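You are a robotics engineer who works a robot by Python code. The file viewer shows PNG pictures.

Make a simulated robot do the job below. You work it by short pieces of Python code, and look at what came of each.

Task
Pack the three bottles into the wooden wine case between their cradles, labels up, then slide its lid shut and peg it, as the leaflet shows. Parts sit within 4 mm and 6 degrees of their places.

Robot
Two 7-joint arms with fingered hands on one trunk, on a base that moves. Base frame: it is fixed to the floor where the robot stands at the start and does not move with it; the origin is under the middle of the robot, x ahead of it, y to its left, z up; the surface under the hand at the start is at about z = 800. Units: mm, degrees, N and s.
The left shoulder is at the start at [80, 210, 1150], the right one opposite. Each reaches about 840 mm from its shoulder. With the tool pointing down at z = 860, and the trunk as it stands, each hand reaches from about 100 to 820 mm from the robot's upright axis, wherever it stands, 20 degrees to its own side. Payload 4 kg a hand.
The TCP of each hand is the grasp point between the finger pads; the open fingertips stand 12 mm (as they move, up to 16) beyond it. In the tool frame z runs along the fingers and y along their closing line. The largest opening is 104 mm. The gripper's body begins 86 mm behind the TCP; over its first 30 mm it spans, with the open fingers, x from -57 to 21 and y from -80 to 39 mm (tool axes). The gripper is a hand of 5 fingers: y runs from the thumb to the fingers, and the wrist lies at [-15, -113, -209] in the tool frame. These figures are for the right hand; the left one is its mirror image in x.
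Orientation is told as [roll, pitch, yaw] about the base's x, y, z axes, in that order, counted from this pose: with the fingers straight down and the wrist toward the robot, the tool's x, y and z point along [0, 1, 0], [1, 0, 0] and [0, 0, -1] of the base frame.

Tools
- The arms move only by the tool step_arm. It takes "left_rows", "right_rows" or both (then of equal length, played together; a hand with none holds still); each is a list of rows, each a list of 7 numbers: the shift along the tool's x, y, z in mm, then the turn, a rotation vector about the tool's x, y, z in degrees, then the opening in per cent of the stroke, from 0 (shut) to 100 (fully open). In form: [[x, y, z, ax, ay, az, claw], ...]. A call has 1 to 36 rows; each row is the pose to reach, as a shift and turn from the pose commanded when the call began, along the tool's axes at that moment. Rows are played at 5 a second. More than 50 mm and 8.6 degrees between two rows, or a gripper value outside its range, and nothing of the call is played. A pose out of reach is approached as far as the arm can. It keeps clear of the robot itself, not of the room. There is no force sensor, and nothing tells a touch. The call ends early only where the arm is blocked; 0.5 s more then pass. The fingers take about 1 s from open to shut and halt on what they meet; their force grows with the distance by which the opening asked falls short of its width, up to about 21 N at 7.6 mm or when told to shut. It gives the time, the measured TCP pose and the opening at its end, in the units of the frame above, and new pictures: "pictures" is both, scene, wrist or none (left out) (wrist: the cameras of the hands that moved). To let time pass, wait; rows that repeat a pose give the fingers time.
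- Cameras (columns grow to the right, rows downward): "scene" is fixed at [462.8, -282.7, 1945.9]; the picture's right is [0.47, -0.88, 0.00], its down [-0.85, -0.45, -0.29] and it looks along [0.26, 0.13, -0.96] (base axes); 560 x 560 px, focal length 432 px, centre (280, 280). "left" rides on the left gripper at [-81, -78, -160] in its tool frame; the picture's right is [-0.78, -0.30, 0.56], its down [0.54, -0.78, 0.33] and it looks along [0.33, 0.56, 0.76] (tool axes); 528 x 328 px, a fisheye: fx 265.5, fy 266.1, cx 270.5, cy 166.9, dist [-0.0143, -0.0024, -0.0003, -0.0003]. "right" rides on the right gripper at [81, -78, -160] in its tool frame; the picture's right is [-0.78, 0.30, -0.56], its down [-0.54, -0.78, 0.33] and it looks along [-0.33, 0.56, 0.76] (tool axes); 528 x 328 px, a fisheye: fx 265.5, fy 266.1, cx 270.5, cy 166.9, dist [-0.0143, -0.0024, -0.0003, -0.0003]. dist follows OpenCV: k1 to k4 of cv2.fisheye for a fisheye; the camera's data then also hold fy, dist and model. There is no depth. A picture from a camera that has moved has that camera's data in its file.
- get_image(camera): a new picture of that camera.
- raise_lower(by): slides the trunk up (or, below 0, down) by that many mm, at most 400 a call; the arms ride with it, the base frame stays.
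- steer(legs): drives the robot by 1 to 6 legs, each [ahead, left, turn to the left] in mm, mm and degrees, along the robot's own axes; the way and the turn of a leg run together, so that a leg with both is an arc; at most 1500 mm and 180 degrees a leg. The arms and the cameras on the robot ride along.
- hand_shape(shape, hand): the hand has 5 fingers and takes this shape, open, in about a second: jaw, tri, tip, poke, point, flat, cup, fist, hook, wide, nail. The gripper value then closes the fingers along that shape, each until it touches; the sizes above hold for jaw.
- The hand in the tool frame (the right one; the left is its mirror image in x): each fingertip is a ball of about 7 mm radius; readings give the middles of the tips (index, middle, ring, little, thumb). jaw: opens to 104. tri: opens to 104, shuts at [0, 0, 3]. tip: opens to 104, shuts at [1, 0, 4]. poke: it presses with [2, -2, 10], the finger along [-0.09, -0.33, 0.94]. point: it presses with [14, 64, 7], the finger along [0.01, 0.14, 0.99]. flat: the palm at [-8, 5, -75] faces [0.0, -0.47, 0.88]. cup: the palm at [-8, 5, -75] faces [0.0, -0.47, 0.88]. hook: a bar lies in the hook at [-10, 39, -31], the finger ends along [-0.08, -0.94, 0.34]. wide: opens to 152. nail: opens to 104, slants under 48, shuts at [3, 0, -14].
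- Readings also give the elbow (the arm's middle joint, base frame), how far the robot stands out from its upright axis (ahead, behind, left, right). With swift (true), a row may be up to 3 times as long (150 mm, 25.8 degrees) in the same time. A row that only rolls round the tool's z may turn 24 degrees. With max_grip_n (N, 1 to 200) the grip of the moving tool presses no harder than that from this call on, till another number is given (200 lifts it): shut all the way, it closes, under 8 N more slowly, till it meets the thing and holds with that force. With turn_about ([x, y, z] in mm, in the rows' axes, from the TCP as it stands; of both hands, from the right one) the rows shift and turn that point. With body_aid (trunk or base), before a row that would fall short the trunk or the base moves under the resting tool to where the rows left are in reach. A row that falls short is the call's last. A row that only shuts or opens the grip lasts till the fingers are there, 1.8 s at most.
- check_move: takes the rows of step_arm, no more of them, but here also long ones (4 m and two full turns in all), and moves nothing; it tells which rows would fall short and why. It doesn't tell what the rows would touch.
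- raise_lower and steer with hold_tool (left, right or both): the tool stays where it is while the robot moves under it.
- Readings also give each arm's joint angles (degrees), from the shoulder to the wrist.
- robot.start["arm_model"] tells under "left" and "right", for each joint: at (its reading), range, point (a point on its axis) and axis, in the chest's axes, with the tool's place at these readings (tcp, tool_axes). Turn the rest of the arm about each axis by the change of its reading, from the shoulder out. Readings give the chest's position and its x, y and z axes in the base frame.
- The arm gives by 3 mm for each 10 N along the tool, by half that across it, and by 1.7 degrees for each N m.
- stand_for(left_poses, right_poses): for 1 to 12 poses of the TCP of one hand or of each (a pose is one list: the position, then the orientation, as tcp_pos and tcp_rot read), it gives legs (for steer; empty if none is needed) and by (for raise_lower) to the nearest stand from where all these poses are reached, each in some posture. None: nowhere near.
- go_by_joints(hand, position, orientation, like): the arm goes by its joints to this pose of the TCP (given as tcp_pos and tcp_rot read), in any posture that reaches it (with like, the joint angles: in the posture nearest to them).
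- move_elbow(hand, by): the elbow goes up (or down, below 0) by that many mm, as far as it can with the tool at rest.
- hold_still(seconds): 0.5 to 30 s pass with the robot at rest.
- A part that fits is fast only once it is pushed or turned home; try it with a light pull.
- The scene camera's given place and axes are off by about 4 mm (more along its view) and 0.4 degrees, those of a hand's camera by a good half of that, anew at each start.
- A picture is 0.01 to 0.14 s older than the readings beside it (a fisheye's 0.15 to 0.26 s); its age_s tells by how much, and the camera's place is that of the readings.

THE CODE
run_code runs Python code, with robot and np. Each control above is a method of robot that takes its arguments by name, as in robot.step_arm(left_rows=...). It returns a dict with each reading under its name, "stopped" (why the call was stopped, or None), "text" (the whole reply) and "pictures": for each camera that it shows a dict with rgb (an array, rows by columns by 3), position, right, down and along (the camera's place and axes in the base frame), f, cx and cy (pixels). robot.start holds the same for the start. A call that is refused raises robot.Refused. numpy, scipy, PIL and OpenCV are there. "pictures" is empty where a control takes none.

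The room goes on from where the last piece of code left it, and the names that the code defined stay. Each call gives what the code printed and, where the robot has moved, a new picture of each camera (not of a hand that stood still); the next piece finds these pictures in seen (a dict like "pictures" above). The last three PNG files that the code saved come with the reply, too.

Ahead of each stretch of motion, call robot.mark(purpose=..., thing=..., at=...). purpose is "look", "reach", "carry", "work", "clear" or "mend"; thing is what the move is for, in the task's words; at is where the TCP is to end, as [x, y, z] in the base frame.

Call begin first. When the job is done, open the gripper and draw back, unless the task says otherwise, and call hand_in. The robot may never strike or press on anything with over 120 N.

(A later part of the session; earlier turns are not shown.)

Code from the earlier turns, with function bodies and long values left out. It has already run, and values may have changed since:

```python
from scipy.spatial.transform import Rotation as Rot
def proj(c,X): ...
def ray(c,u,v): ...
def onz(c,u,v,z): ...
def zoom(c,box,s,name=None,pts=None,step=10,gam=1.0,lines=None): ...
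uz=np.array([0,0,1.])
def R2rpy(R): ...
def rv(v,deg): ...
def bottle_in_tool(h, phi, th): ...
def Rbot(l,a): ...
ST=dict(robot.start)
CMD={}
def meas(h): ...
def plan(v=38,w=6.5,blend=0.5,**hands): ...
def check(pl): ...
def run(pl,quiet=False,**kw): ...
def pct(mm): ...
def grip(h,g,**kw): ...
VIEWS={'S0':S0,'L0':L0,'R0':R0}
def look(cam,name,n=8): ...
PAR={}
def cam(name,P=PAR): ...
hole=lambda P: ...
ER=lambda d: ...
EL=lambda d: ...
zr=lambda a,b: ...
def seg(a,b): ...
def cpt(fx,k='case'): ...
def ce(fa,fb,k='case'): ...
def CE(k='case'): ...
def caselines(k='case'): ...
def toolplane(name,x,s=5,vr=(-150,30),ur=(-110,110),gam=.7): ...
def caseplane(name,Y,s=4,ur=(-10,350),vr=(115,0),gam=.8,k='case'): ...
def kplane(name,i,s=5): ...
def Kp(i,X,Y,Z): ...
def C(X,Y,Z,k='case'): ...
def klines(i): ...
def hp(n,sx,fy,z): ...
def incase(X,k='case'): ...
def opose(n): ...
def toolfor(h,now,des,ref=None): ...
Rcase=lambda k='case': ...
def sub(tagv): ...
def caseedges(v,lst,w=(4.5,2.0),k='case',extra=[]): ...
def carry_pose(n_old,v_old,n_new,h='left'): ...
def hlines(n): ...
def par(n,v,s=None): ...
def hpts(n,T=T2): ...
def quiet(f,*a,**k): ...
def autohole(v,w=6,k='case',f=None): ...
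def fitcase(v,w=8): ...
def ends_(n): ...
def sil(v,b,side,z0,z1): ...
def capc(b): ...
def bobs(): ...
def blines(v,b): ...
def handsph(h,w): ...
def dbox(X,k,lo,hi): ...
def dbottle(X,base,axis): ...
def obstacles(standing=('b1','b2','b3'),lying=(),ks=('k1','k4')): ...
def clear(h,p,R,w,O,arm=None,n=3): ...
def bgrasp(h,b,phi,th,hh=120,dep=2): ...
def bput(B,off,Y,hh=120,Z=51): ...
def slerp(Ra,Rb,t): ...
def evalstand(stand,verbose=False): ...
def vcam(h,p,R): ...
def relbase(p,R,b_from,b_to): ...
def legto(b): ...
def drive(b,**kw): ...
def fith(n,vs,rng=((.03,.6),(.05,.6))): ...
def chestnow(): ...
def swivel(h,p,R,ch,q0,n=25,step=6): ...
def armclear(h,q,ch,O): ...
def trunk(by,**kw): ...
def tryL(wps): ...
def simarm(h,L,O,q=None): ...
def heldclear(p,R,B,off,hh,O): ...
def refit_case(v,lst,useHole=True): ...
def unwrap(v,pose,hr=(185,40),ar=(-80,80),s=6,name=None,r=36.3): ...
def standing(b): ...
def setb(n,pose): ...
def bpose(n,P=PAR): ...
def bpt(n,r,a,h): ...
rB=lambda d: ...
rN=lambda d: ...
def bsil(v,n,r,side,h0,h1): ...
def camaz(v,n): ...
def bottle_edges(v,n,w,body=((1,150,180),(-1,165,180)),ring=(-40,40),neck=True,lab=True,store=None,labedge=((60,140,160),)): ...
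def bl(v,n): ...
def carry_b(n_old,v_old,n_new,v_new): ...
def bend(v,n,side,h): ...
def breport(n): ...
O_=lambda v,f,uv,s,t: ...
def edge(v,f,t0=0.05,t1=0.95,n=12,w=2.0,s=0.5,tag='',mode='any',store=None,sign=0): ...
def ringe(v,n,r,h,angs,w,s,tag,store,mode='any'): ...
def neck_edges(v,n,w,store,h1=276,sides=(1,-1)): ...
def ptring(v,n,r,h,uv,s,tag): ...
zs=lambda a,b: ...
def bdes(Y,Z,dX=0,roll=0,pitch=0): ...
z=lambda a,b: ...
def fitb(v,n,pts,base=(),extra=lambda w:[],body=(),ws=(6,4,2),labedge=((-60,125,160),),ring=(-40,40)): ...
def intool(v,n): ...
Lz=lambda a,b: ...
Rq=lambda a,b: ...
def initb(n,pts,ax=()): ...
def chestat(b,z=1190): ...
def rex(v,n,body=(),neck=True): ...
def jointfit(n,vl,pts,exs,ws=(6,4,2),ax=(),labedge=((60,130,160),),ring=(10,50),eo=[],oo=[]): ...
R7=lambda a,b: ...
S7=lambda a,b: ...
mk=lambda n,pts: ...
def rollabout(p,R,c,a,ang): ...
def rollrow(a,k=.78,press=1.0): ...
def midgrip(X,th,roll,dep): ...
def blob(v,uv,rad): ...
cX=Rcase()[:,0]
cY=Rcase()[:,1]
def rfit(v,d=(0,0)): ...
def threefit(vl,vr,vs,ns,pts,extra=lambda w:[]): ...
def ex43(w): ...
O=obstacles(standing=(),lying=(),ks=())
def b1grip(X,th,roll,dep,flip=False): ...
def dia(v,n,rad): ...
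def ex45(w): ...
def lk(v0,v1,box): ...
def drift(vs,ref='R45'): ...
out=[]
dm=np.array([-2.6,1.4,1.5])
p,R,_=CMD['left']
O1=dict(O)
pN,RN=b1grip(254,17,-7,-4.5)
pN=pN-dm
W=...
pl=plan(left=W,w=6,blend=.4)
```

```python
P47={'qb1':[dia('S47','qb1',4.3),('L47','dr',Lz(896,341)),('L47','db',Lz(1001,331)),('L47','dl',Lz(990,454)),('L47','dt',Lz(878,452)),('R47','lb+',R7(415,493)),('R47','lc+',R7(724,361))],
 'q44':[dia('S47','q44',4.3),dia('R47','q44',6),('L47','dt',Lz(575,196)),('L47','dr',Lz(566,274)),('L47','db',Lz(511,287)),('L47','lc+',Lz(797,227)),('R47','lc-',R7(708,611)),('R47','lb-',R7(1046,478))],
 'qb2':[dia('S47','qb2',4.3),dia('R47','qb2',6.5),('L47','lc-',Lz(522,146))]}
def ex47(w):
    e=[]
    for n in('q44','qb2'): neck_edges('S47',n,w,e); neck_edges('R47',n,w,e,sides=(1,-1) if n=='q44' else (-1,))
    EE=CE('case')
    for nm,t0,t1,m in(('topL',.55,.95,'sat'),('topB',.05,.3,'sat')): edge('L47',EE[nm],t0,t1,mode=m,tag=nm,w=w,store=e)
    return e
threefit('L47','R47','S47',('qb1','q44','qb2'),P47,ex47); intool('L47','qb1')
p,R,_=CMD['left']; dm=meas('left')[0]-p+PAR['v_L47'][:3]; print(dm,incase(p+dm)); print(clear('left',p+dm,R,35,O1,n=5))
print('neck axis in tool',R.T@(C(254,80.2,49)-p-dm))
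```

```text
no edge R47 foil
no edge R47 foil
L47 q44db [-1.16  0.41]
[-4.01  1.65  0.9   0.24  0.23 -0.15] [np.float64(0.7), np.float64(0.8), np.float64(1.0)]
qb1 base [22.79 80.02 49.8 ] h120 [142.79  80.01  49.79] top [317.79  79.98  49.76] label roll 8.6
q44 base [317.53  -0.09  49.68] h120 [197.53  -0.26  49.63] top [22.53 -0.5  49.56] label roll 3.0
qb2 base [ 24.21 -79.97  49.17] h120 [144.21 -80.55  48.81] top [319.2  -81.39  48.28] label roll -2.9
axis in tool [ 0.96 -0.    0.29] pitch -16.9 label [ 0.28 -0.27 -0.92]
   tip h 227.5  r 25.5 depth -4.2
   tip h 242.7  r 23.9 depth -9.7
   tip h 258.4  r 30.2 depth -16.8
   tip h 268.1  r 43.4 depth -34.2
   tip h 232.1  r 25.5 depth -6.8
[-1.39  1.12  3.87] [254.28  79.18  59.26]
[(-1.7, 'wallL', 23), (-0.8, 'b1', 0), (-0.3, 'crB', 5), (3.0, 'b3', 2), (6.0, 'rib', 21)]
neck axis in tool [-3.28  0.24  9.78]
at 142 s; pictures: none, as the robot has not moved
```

```python
p1=p-cX*3+uz*.3
run({'left':[(p1,R,pct(33)),(p1,R,pct(27))]},quiet=True); grip('left',0); print(ST['left_fingertips'])
d0=np.array([-2.6,1.4,1.5]); piv=C(71,80.1,49.5)-d0; c=C(251,80.1,49.5)-d0
def tw(roll,lift,dx):
    a,Ra=rollabout(p1,R,c,cX,roll); a,Ra=rollabout(a,Ra,piv,cY,-np.degrees(lift/180)); return (a+cX*dx,Ra,0)
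L=[tw(*a) for a in((0,4,0),(1.5,8,-.8),(4,10,-2.5),(6.5,10.5,-3.5),(9,10.5,-1),(11.5,10.5,1.5),(12.5,10.5,2.5))]
robot.mark(purpose='mend',thing='first bottle',at=[float(x) for x in L[-1][0]])
run({'left':L}); print(ST['left_fingertips'])
look('left','L48'); look('right','R48'); look('scene','S48'); par('v_L48',PAR['v_L47'].copy(),[2,2,2,.25,.25,.25]); rfit('R48')
b_=bdes(80.1,49.5,dX=-.5); Q=rv(cY,-2.7); setb('q48',(C(71,80.1,49.5)+Q@(b_[0]-C(71,80.1,49.5)),Q@b_[1]))
zoom(cam('L48'),(100,0,528,328),3.5,'a.png',lines=bl('L48','q44')+bl('L48','q48'),gam=.8)
zoom(cam('R48'),(20,40,250,200),7,'b.png',lines=bl('R48','q44')+bl('R48','q48'),gam=.7); drift(['R48'])
zoom(cam('S48'),(190,190,380,380),7,'c.png',lines=bl('S48','q48'),gam=.8)
```

```text
t 143.8 stopped None base [272.7, 7.0, -8.7] chest [274.5, 0.8, 1189.1]
left [841.7 -69.3 858.2] [16.9, 7.3, -99.5] w 24.1 | meas-cmd [ 1.18 -1.12  0.27] [ 0.31  0.05 -0.13] 
   q [-23.2, 42.9, 16.6, 68.9, 16.5, -91.1, -85.4] elbow [541.3, 95.6, 956.4]
[[-5.2, 22.3, 4.7], [11.1, 19.0, 2.6], [27.5, 16.1, 1.4], [41.3, 17.9, -12.2], [-0.4, -17.2, 2.0]]
t 145.7 stopped None base [272.6, 6.8, -8.7] chest [274.0, 1.5, 1188.9]
left [840.1 -75.6 872.7] [20.9, 19.2, -98.1] w 15.9 | meas-cmd [-1.89 -5.51  4.71] [-0.31 -0.29 -0.04] 
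   q [-26.1, 44.5, 9.8, 69.9, 5.8, -91.5, -80.8] elbow [540.5, 88.1, 961.9]
[[-6.5, 12.7, 2.8], [11.4, 12.9, 2.1], [27.0, 12.1, 0.8], [42.6, 13.8, -12.8], [-1.6, -0.2, -2.1]]
R48 [-0.04 -0.57  0.89  0.06 -0.15 -0.01]
R48 (array([ 0.12, -0.15], dtype=float32), array([ 0.03, -0.18], dtype=float32)) b1 0.06 0.98 b2 0.32 0.98 b3 -0.6 0.98
at 151 s; pictures: scene, left, a.png, b.png, c.png
```

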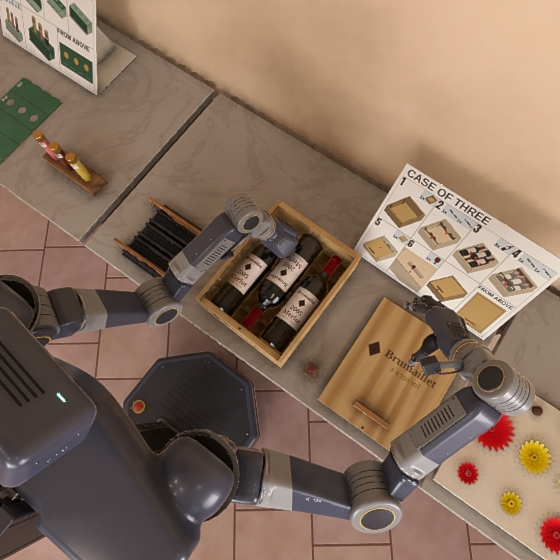

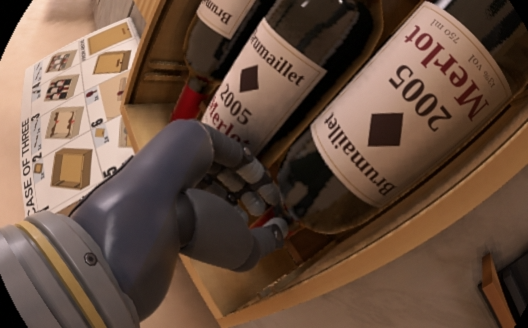

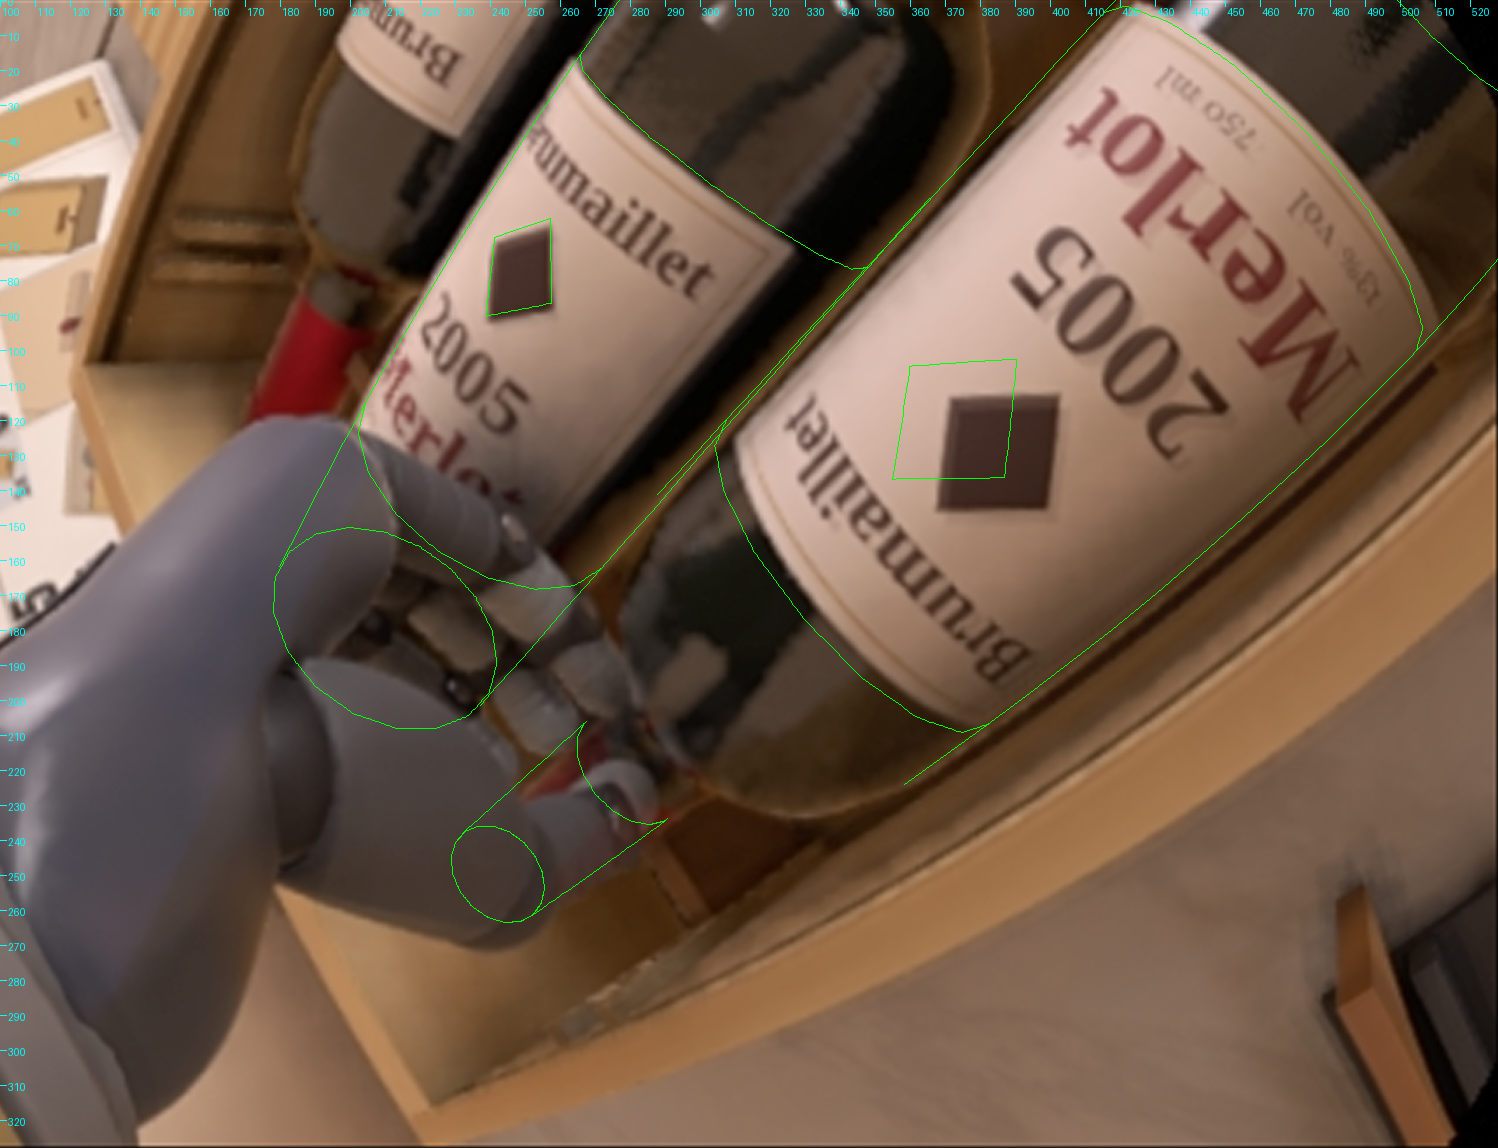

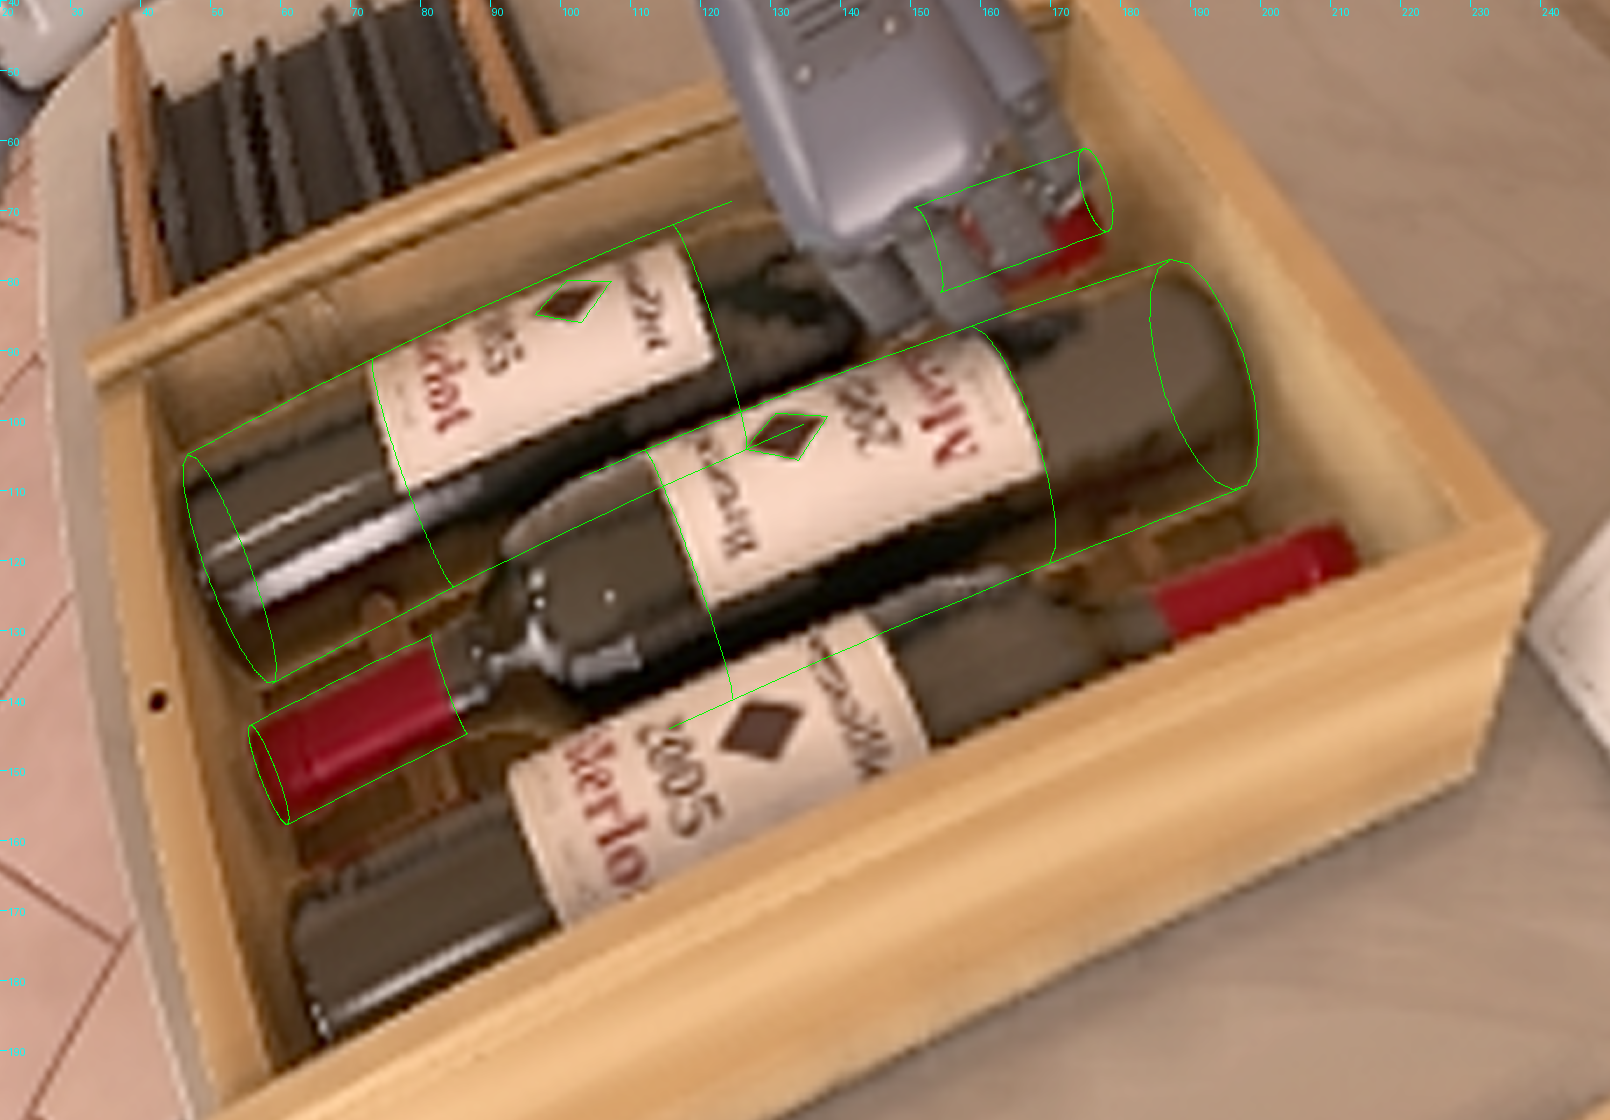

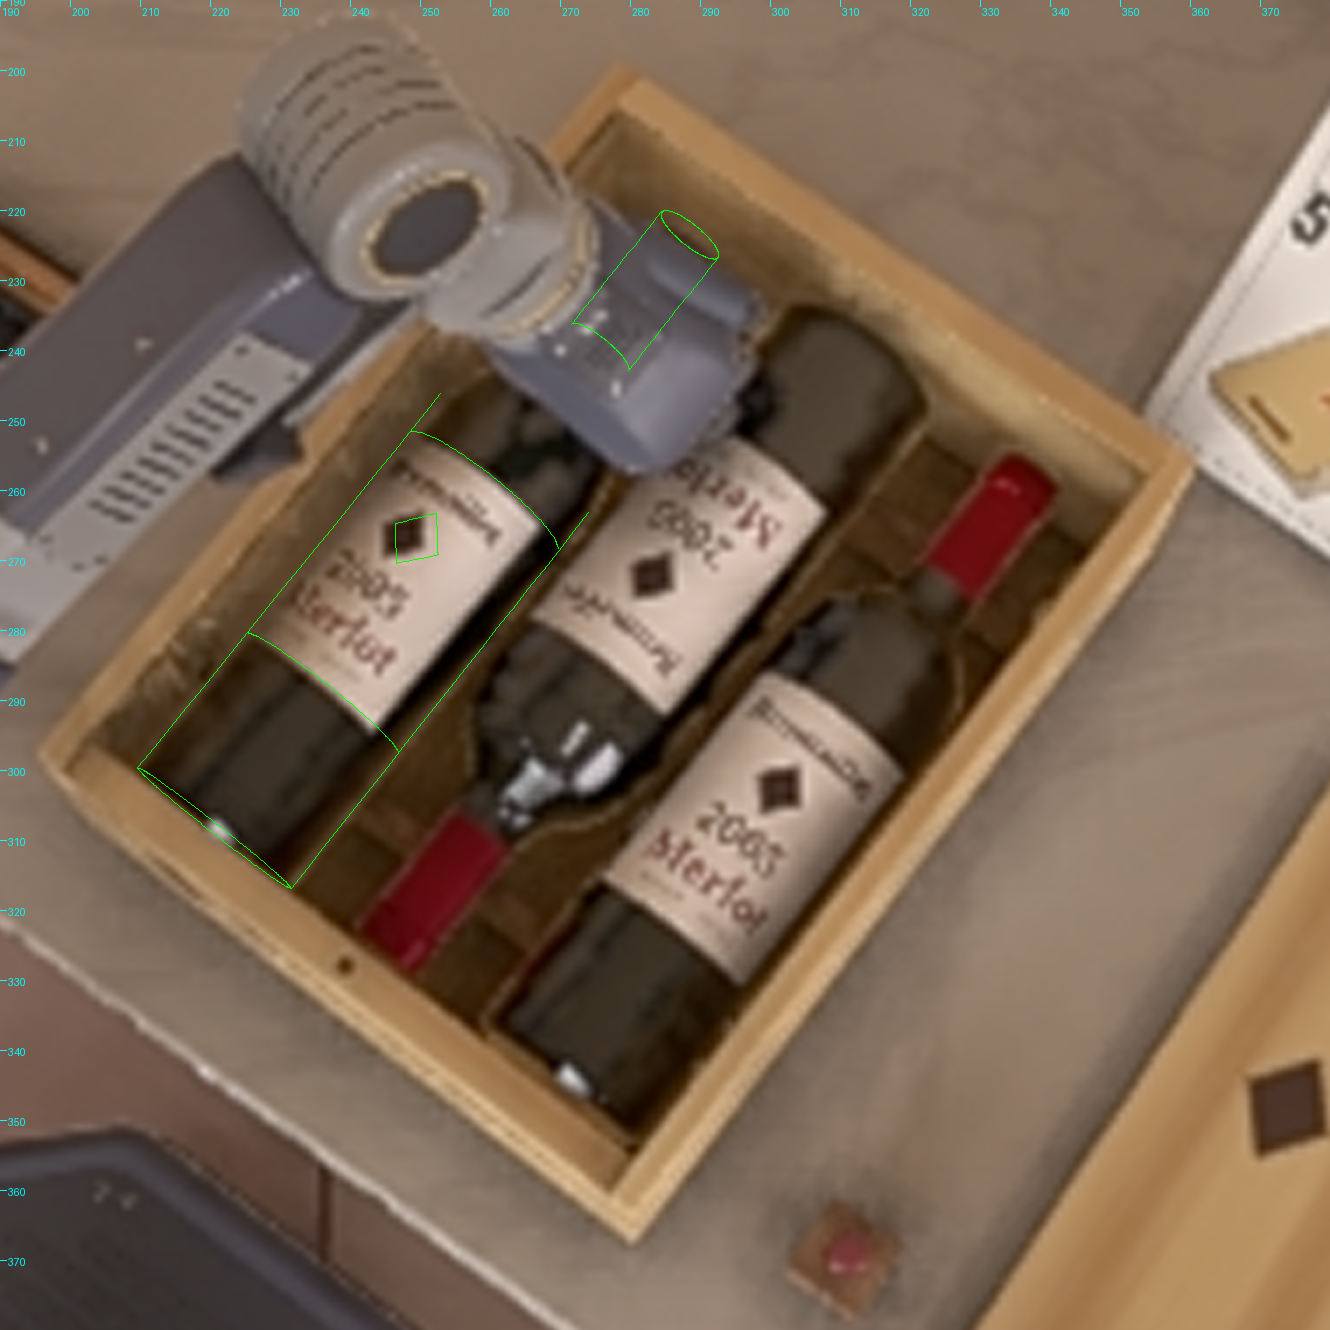

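```python
def intoolplane(v,uv,x):
    c=cam(v); d=PAR.get('v_'+v,np.zeros(6)); p,R=c['tool']; p=p+d[:3]; R=Rot.from_rotvec(np.radians(d[3:])).as_matrix()@R
    r=ray(c,*uv); r=r[1] if isinstance(r,tuple) else r
    o=R.T@(c['position']-p); r=R.T@r; return (o+r*(x-o[0])/r[0]).round(1)
for v,pip,dip,ip in(('L43',(490,487),None,(668,965)),('L38',(488,478),None,(655,925)),('L45',(495,488),(562,552),(652,920)),('L41',(500,490),(567,570),(630,897)),('L47',(505,510),(572,575),(635,875))):
    t=VIEWS[v]['tips']; print(v,t[0],t[4],'PIP',intoolplane(v,Lz(*pip),-15.5),'DIP',dip and intoolplane(v,Lz(*dip),-13.5),'IP',intoolplane(v,Lz(*ip),-8.5))
def handlines(v,w):
    c=cam(v); d=PAR.get('v_'+v,np.zeros(6)); p,R=c['tool']; p=p+d[:3]; L=[]
    for s in handsph('left',w)[:26]:
        X=p+R@s[:3]; n=X-c['position']; n/=np.linalg.norm(n); a=np.cross(n,uz); a/=np.linalg.norm(a); b=np.cross(n,a)
        q=[X+s[3]*(a*np.cos(t)+b*np.sin(t)) for t in np.linspace(0,2*np.pi,13)]; L+=list(zip(q[:-1],q[1:]))
    return L
zoom(cam('L43'),(140,90,340,310),6,'a.png',lines=handlines('L43',79),gam=.6)
zoom(cam('L45'),(140,90,340,310),6,'b.png',lines=handlines('L45',54),gam=.6)
zoom(cam('L38'),(100,0,180,80),12,'c.png',gam=.8)
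```

```text
L43 [-6.3, 45.7, 4.2] [-0.5, -47.0, 3.3] PIP [-15.5  37.3 -43. ] DIP None IP [ -8.5 -53.1 -23.8]
L38 [-6.9, 40.5, 4.0] [-0.4, -40.1, 3.1] PIP [-15.5  41.7 -41.3] DIP None IP [ -8.5 -43.9 -22.1]
L45 [-6.1, 32.9, 3.9] [0.1, -35.0, 3.6] PIP [-15.5  42.5 -35.9] DIP [-13.5  38.2 -12.6] IP [ -8.5 -42.9 -19.2]
L41 [-6.2, 29.0, 3.0] [2.7, -27.9, 2.0] PIP [-15.5  37.4 -40.7] DIP [-13.5  28.  -20.4] IP [ -8.5 -40.7 -29.8]
L47 [-5.3, 25.6, 4.0] [-0.3, -24.2, 2.8] PIP [-15.5  38.2 -34.7] DIP [-13.5  33.3 -11.5] IP [ -8.5 -33.5 -18.9]
at 151 s; pictures: a.png, b.png, c.png
```

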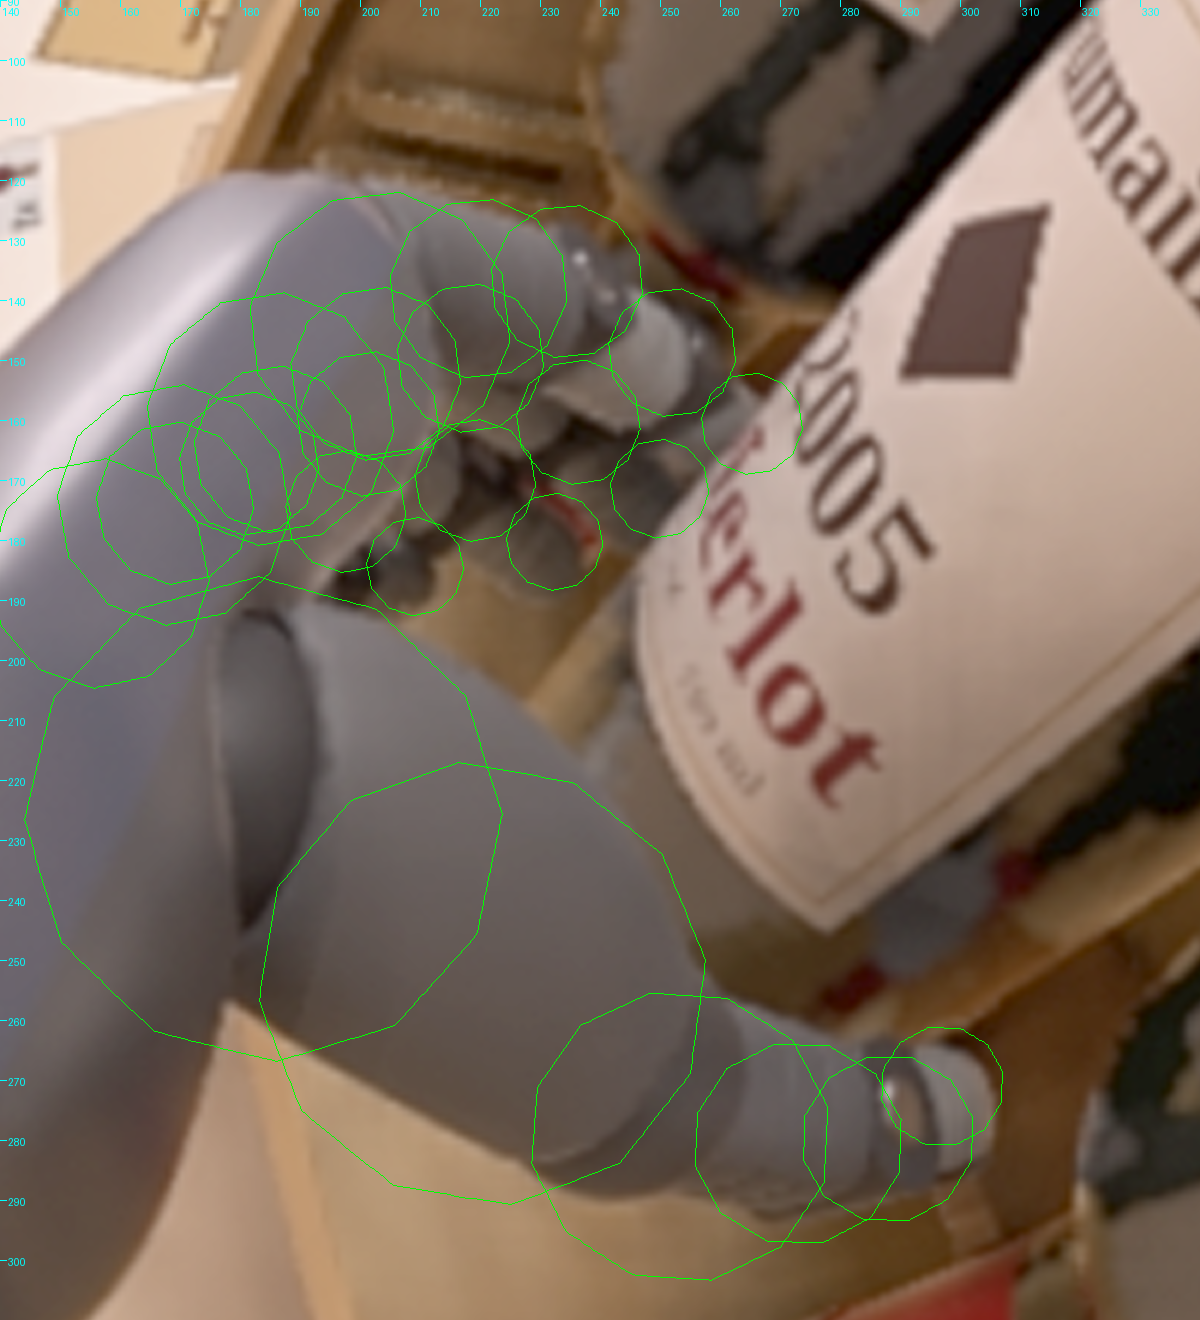

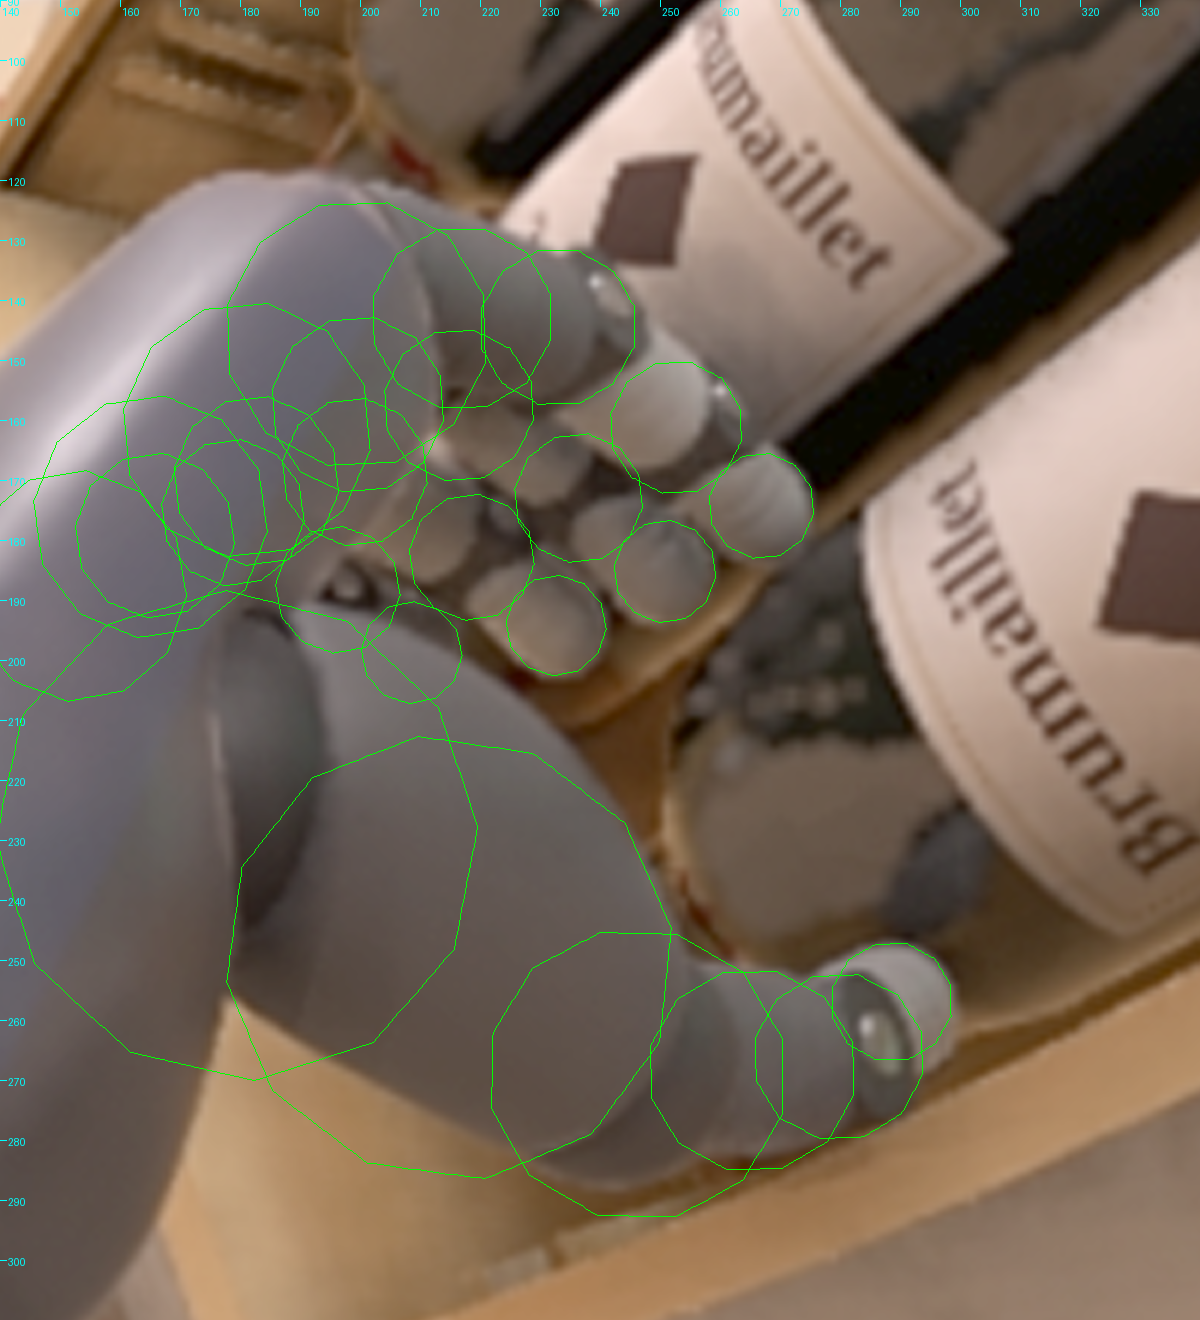

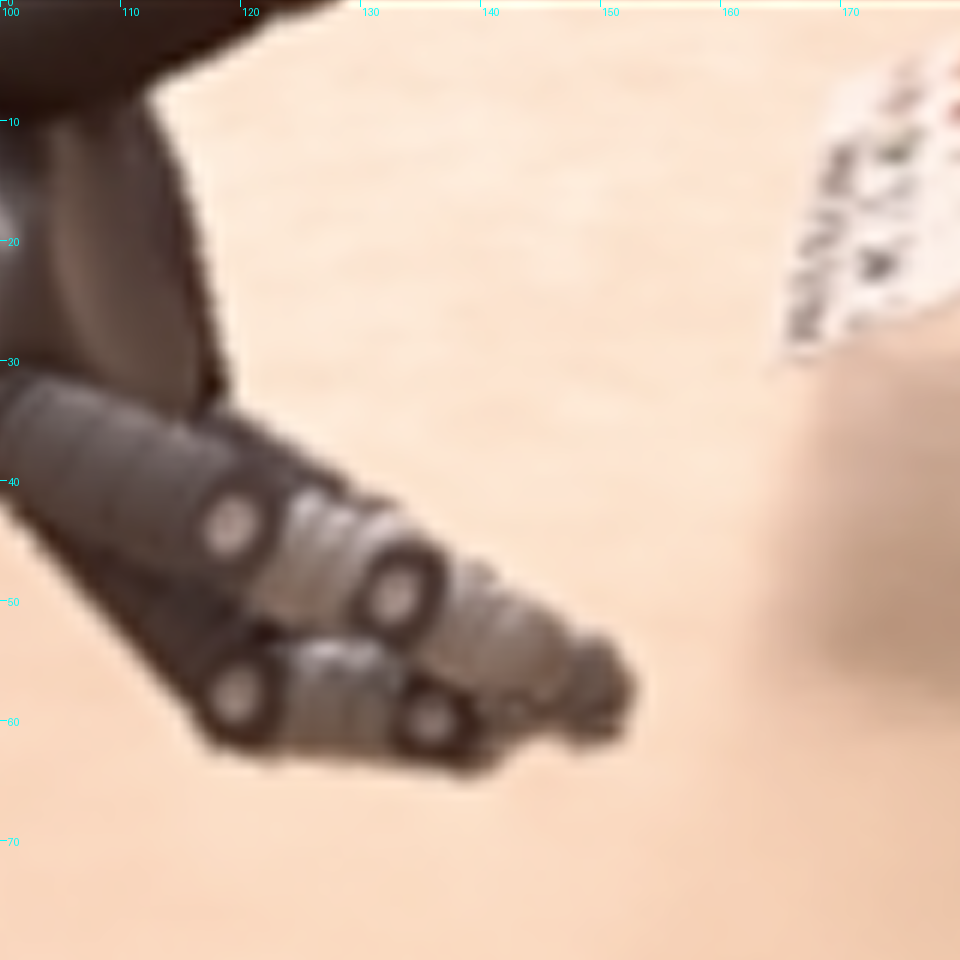

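```python
TT={'S29':None,'S30':None,'S31':None,'S32':98,'S34':103,'S35':109,'S38':121,'S39':123,'S41':125,'S42':127,'S43':129,'S44':133,'S45':137,'S46':140,'S47':142,'S48':151}
def sroll(v,verbose=True):
    c=cam(v); hb=np.array(blob(v,proj(c,hole(PAR)),2.6)); ho=incase(onz(c,*hb,PAR['zt']+94.8))
    out=[]
    for Y,X in((80,150.5),(0,190.5),(-80,152)):
        uv=blob(v,proj(c,C(X,Y,85.6)),4.3); q=incase(onz(c,*uv,PAR['zt']+85.6))
        x=VIEWS[v]['rgb'].astype(float).mean(2); i,j=int(round(uv[1])),int(round(uv[0])); ok=x[i,j]<90 and np.median(x[i-4:i+5,j-4:j+5])>120
        out.append((round(float(q[0]-(127.5 if Y else -127.5)),1),round(float(np.degrees(np.arcsin(np.clip((q[1]-Y)/36.3,-1,1)))),1)) if ok else None)
    if verbose: print(v,TT.get(v),'hole',ho[:2].round(2),'(baseX,roll)',out)
    return out
for v in TT:
    if v in VIEWS: sroll(v)
```

```text
S29 None hole [8.12 0.11] (baseX,roll) [None, None, None]
S30 None hole [8.14 0.1 ] (baseX,roll) [None, None, None]
S32 98 hole [8.1  0.04] (baseX,roll) [None, None, None]
S34 103 hole [8.11 0.11] (baseX,roll) [None, None, None]
S35 109 hole [8.16 0.1 ] (baseX,roll) [None, None, None]
S38 121 hole [8.16 0.08] (baseX,roll) [None, None, None]
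S39 123 hole [8.16 0.11] (baseX,roll) [None, None, None]
S41 125 hole [8.22 0.13] (baseX,roll) [None, None, (26.4, -1.0)]
S42 127 hole [8.21 0.12] (baseX,roll) [None, None, (26.3, -1.2)]
S43 129 hole [8.22 0.11] (baseX,roll) [None, (318.6, -10.9), (26.4, -1.0)]
S44 133 hole [8.23 0.12] (baseX,roll) [None, (318.2, 1.3), (26.3, -1.9)]
S45 137 hole [8.24 0.1 ] (baseX,roll) [None, None, (26.4, -1.0)]
S46 140 hole [8.16 0.12] (baseX,roll) [None, None, None]
S47 142 hole [8.17 0.13] (baseX,roll) [None, (318.0, 1.9), None]
S48 151 hole [8.08 0.11] (baseX,roll) [None, None, (26.7, -4.3)]
at 151 s; pictures: none, as the robot has not moved
```

```python
def sroll(v,ref='S44',base=((22.9,7.3),(318.2,.6),(25.3,-1.7)),verbose=True):
    out=[]
    for (Y,X),(X0,r0) in zip(((80,132),(0,178),(-80,135)),base):
        c=cam(ref); u=proj(c,C(X,Y,85.6)); J=np.c_[proj(c,C(X+1,Y,85.6))-u,proj(c,C(X,Y+1,85.6))-u]
        i,j=np.round(u).astype(int); d,cc=lk(ref,v,(i-6,j-6,i+7,j+7)); m=np.linalg.solve(J,d)
        out.append('X %.1f roll %5.1f (%.2f)'%(X0+m[0],r0+np.degrees(m[1]/36.3)*1.03,cc) if cc>.85 else '-'*22)
    print(v,TT.get(v,ST['time']),*out,sep=' | ')
for v in TT:
    if v in VIEWS: sroll(v)
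```

```text
S29 | None | ---------------------- | ---------------------- | ----------------------
S30 | None | X 23.0 roll   2.9 (0.98) | ---------------------- | ----------------------
S32 | 98 | ---------------------- | ---------------------- | ----------------------
S34 | 103 | ---------------------- | ---------------------- | ----------------------
S35 | 109 | ---------------------- | ---------------------- | X 25.4 roll   3.3 (0.97)
S38 | 121 | X 23.0 roll   4.0 (0.99) | ---------------------- | X 25.4 roll   3.2 (0.97)
S39 | 123 | ---------------------- | ---------------------- | X 25.5 roll   2.8 (0.92)
S41 | 125 | ---------------------- | ---------------------- | X 25.4 roll  -1.4 (0.99)
S42 | 127 | ---------------------- | ---------------------- | X 25.3 roll  -1.4 (0.99)
S43 | 129 | X 23.1 roll   5.7 (0.98) | X 318.4 roll -11.5 (0.96) | X 25.3 roll  -1.3 (0.99)
S44 | 133 | X 22.9 roll   7.3 (1.00) | X 318.2 roll   0.6 (1.00) | X 25.3 roll  -1.7 (1.00)
S45 | 137 | X 22.8 roll   7.7 (1.00) | X 318.1 roll   2.3 (0.96) | X 25.3 roll  -1.2 (0.99)
S46 | 140 | X 23.0 roll   7.5 (1.00) | X 318.3 roll   3.4 (0.96) | X 25.3 roll  -2.3 (0.99)
S47 | 142 | X 23.0 roll   8.0 (0.99) | X 318.1 roll   1.6 (0.99) | X 25.4 roll  -2.6 (0.99)
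S48 | 151 | X 19.8 roll   8.8 (0.99) | X 318.2 roll   4.4 (0.98) | X 25.5 roll  -3.9 (0.98)
at 151 s; pictures: none, as the robot has not moved
```

```python
def handsph(h,w):
    S=[]; a=w/2
    for x,dz,e in((6,0,0),(-11,0,1.5),(-28,-4,0),(-43,-18,-2)):
        S+= [(x,a+7,4+dz,7),(x,a*.9+15+e*.5,-12+dz*.8,8),(x,.5*a+33+e,-33+dz*.6,9.5),(x,.25*a+32,-52+dz*.3,10),(x,26,-70,13)]
    S+=[(0,-a-7,3,7),(0,-a*.9-15,-13,8.5),(0,-.62*a-24.5,-30,9.5),(0,-.35*a-33.5,-48,12),(0,-.2*a-27,-68,17),(0,-28,-88,18)]
    for t in np.linspace(0,1,5):
        for x in(5,-18,-41): S.append((x*(1-.3*t)-4*t,15-65*t,-80-42*t,16+4*t))
    for t in np.linspace(0,1,4): S.append((-15,-60-53*t,-140-69*t,38+12*t))
    S+=[(87,-85,-170,27),(50,-82,-168,12)]
    S=np.array(S,float)
    if h=='left': S[:,0]*=-1
    return S
OC=obstacles(standing=(),lying=(),ks=())
sym=lambda f:(lambda X:np.minimum(f(X),f(X-2*np.outer((X-C(0,0,0))@cY,cY))))
OC['crF']=sym(lambda X:dbox(X,'case',(63.5,14,0),(71.7,43,50.5))); OC['crB']=sym(lambda X:np.minimum(dbox(X,'case',(270.7,37,0),(279,66,50.5)),dbox(X,'case',(270.7,94,0),(279,123,50.5))))
OC['rib']=sym(lambda X:np.minimum(dbox(X,'case',(263,118.5,0),(287,124,92)),dbox(X,'case',(56,118.5,0),(80,124,92))))
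BO={'b1':lambda X:dbottle(X,C(20,80,49.3),cX),'b2':lambda X:dbottle(X,C(25.5,-80,49.3),cX),'b3':lambda X:dbottle(X,C(318.2,0,49.3),-cX)}
def cgrip(h,X,Y,th,roll,dep):
    B=bottle_in_tool(h,0,th); Rr_=rv(cX,-roll)@Rbot(uz,-cX)@B.T; s=1 if h=='right' else -1
    off=np.array([0,0,3.3])-dep*np.array([s*np.sin(np.radians(th)),0,np.cos(np.radians(th))])
    return C(X,Y,49.3)-Rr_@off,Rr_
Ob=dict(OC); Ob['b1']=BO['b1']; Ob['b3']=BO['b3']
out=[]
for th in (0,5,10,15,20):
  for dep in (-7,-9,-11):
    for X in (84,87,90,93):
      for r0 in (20,22,24,26):
        w=2*np.sqrt(42.5**2-dep**2)-14
        res=[clear('left',*cgrip('left',X,-80,th,r,dep),ww,Ob,n=1)[0] for r,ww in((r0,w+5),(r0+8,w),(r0+8,w+4))]
        out.append((min(r[0] for r in res),th,dep,X,r0,res))
for dep in (-7,-9,-11):
    for o in sorted([o for o in out if o[2]==dep],reverse=True)[:3]: print(o)
```

```text
(-3.4, 10, -7, 93, 22, [(-3.4, 'rib', 1), (-2.1, 'b3', 22), (-3.3, 'b3', 22)])
(-3.8, 5, -7, 93, 20, [(-3.8, 'wallR', 0), (-2.4, 'b3', 22), (-3.4, 'b3', 22)])
(-3.9, 10, -7, 93, 20, [(-3.9, 'wallR', 0), (-0.7, 'b3', 22), (-1.9, 'b3', 22)])
(-3.0, 10, -9, 93, 22, [(-3.0, 'rib', 1), (-1.8, 'b3', 22), (-3.0, 'b3', 22)])
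(-3.0, 5, -9, 93, 20, [(-2.7, 'wallR', 0), (-2.1, 'b3', 22), (-3.0, 'b3', 22)])
(-3.5, 15, -9, 93, 24, [(-3.3, 'rib', 1), (-2.3, 'b3', 22), (-3.5, 'b3', 22)])
(-2.4, 5, -11, 93, 20, [(-1.9, 'rib', 1), (-1.5, 'b3', 22), (-2.4, 'b3', 22)])
(-2.5, 10, -11, 93, 22, [(-2.4, 'rib', 1), (-1.3, 'b3', 22), (-2.5, 'b3', 22)])
(-3.1, 10, -11, 93, 20, [(-3.1, 'rib', 1), (0.3, 'b3', 21), (-0.9, 'b3', 21)])
at 151 s; pictures: none, as the robot has not moved
```

```python
OC['rib']=sym(lambda X:np.minimum(dbox(X,'case',(264,118.5,0),(286,124,92)),dbox(X,'case',(57,118.5,0),(78.5,124,92)))); Ob['rib']=OC['rib']
def cg2(h,X,Y,th,roll,dep,yaw):
    p,R=cgrip(h,X,Y,th,roll,dep); n=rv(cX,-roll)@uz; return rollabout(p,R,C(X,Y,49.3),n,yaw)
out=[]
for th in (0,5,10):
  for dep in (-8,-10):
    for X in (86,88,90,92):
      for yaw in (0,5,10):
       for r0 in (20,22,24):
        w=2*np.sqrt(42.5**2-dep**2)/np.cos(np.radians(yaw))-14
        res=[clear('left',*cg2('left',X,-80,th,r,dep,yaw),ww,Ob,n=1)[0] for r,ww in((r0,w+4),(r0+7,w),(r0+7,w+3))]
        out.append((min(r[0] for r in res),th,dep,X,yaw,r0,res))
for dep in (-8,-10):
    for o in sorted([o for o in out if o[2]==dep],reverse=True)[:4]: print(o)
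```

```text
(-1.7, 5, -8, 88, 5, 24, [(-1.7, 'wallR', 0), (-0.7, 'b3', 22), (-1.6, 'b3', 22)])
(-1.8, 0, -8, 86, 5, 24, [(-1.6, 'rib', 0), (-0.9, 'b3', 22), (-1.8, 'b3', 22)])
(-1.9, 10, -8, 92, 5, 24, [(-1.9, 'wallR', 0), (-0.5, 'b3', 22), (-1.4, 'b3', 22)])
(-1.9, 10, -8, 90, 5, 24, [(-1.9, 'wallR', 0), (-0.4, 'b3', 22), (-1.3, 'b3', 22)])
(-0.9, 5, -10, 92, 10, 24, [(-0.9, 'wallR', 0), (0.2, 'b3', 22), (-0.7, 'b3', 22)])
(-0.9, 5, -10, 90, 10, 24, [(-0.9, 'wallR', 0), (0.2, 'b3', 22), (-0.8, 'b3', 22)])
(-1.0, 10, -10, 90, 5, 24, [(-0.7, 'wallR', 0), (-0.1, 'b3', 22), (-1.0, 'b3', 22)])
(-1.1, 10, -10, 92, 10, 24, [(-1.1, 'wallR', 0), (0.6, 'b3', 22), (-0.3, 'b3', 22)])
at 151 s; pictures: none, as the robot has not moved
```

```python
dm=np.array([-2.2,1.0,1.5])
pT,RT=cg2('left',89.5,-80,8,24,-9.5,6); pT=pT-dm; print(pT,R2rpy(RT))
p,R,_=CMD['left']; CMD['left']=(p,R,pct(26))
W=[(p-R[:,2]*12+uz*6,R,pct(32),12),(p-R[:,2]*16+uz*42-cX*15,slerp(R,RT,.15),pct(45),25),(pT-RT[:,2]*62+uz*8+cX*10,RT,pct(73),36),(pT-RT[:,2]*25,RT,pct(73),18),(pT,RT,pct(73),8)]
pl=plan(left=W,w=6.5,blend=.45); check(pl); OA=dict(OC); OA.update(BO)
for p_,R_,g in pl['left']: print(incase(p_+dm).round(),round(g),clear('left',p_+dm,R_,g*1.04,OA,n=2))
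q=simarm('left',[(a+dm,b,g) for a,b,g in pl['left']]+[cg2('left',89.5,-80,8,32,-9.5,6)+(66,)],OA)
CMD['left']=(p,R,0)
```

```text
[ 656.21 -193.67  861.72] [  5.34 -23.86 -92.79]
17 rows: every row is in reach
left fingertips at the last pose, as now bent (base frame): [[650.0, -210.0, 865.0], [667.0, -208.0, 866.0], [683.0, -205.0, 869.0], [697.0, -202.0, 883.0], [656.0, -184.0, 856.0]]
[252.  77.  69.] 25 [(-2.3, 'b1', 0), (-0.9, 'b3', 2)]
[249.  75.  79.] 29 [(1.7, 'b1', 0), (4.6, 'b3', 2)]
[243.  73.  96.] 34 [(10.1, 'b1', 0), (16.7, 'b3', 1)]
[232.  71. 116.] 42 [(20.0, 'wallL', 20), (25.2, 'b1', 0)]
[213.  56. 123.] 47 [(25.7, 'b3', 0), (32.5, 'wallL', 20)]
[191.  37. 124.] 51 [(24.6, 'b3', 0), (30.2, 'b1', 20)]
[167.  16. 124.] 56 [(31.5, 'b3', 0), (31.6, 'b1', 20)]
[144.  -4. 125.] 60 [(30.1, 'b3', 20), (37.4, 'b1', 20)]
[122. -24. 125.] 64 [(21.2, 'b3', 20), (40.1, 'b2', 0)]
[100. -43. 124.] 69 [(22.4, 'b3', 20), (40.2, 'wallR', 0)]
[ 89. -54. 114.] 70 [(19.9, 'b3', 20), (26.0, 'wallR', 0)]
[ 87. -60.  98.] 70 [(13.1, 'b3', 20), (14.2, 'wallR', 0)]
[ 86. -65.  84.] 70 [(7.1, 'rib', 0), (8.7, 'wallR', 0)]
[ 87. -69.  75.] 70 [(3.9, 'rib', 0), (4.9, 'b3', 21)]
[ 88. -72.  68.] 70 [(2.2, 'wallR', 0), (2.4, 'b2', 5)]
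[ 89. -74.  62.] 70 [(-0.2, 'wallR', 0), (0.3, 'b2', 5)]
[ 89. -75.  61.] 70 [(-0.8, 'wallR', 0), (-0.1, 'b2', 5)]
0 [-25.  44.   9.  70.   6. -92. -81.] e0 elb [542.  87. 961.] (38, 'wallL') (-2.3, 'b1', 0)
3 [ -23.   46.    7.   77.   14. -100.  -76.] e0 elb [552.  93. 966.] (46, 'wallL') (20.0, 'wallL', 20)
6 [-18.  36.  -1.  89.  34. -95. -60.] e0 elb [525. 127. 935.] (55, 'wallL') (31.5, 'b3', 0)
9 [-23.  23.  -0.  99.  46. -82. -52.] e0 elb [464. 148. 905.] (56, 'wallL') (22.4, 'b3', 20)
12 [-25.  17.  -1.  96.  47. -72. -56.] e0 elb [438. 161. 897.] (34, 'wallL') (7.1, 'rib', 0)
15 [-26.  16.  -2.  92.  48. -69. -58.] e0 elb [436. 163. 896.] (19, 'wallL') (-0.2, 'wallR', 0)
17 [-24.  13.  -0.  90.  59. -64. -67.] e0 elb [422. 173. 893.] (7, 'wallL') (-2.2, 'b2', 5)
at 155 s; pictures: scene
```

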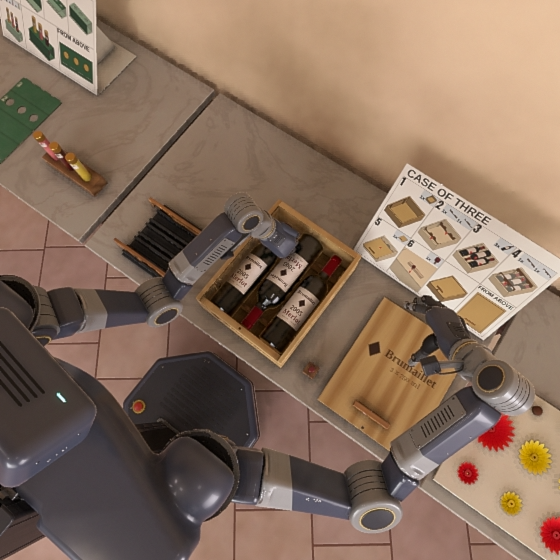

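```python
robot.mark(purpose='mend',thing='second bottle',at=[float(x) for x in pT])
run(pl,max_grip_n=18); print(ST['left_fingertips'])
look('left','L49'); look('right','R49'); look('scene','S49'); par('v_L49',PAR['v_L45'].copy(),[2,2,2,.25,.25,.25]); rfit('R49')
sroll('S49'); setb('qb1',bdes(80,49.3,dX=-3.7,roll=9)); setb('q44',bdes(0,49.3,roll=4)); setb('qb2',bdes(-80,49.3,dX=2,roll=-4))
print(armclear('left',np.array(ST['left_joint angles']),chestnow(),OA))
zoom(cam('L49'),(100,0,528,328),3.5,'a.png',lines=bl('L49','q44')+bl('L49','qb2')+caselines(),gam=.7)
zoom(cam('R49'),(0,20,230,200),7,'b.png',gam=.7)
zoom(cam('S49'),(160,190,380,380),6,'c.png',gam=.8)
```

```text
t 158.8 stopped None base [272.7, 7.0, -8.7] chest [274.6, 2.1, 1188.9]
left [ 657.9 -192.1  862.6] [5.6, -24.1, -93.0] w 71.8 | meas-cmd [1.69 1.57 0.88] [-0.25 -0.23 -0.1 ] 
   q [-49.4, 17.7, 27.4, 92.4, 43.1, -73.4, -64.1] elbow [413.6, 131.5, 898.1]
[[-6.1, 43.5, 4.3], [11.3, 43.4, 3.7], [27.8, 43.7, 0.9], [42.2, 43.1, -12.4], [0.5, -43.3, 3.6]]
R49 [-1.46 -0.59  0.66 -0.03  0.08  0.19]
S49 | 158.8 | ---------------------- | X 318.2 roll   5.2 (0.98) | ----------------------
((19, 'wallL'), array([413., 131., 898.]))
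at 159 s; pictures: scene, left, a.png, b.png, c.png
```

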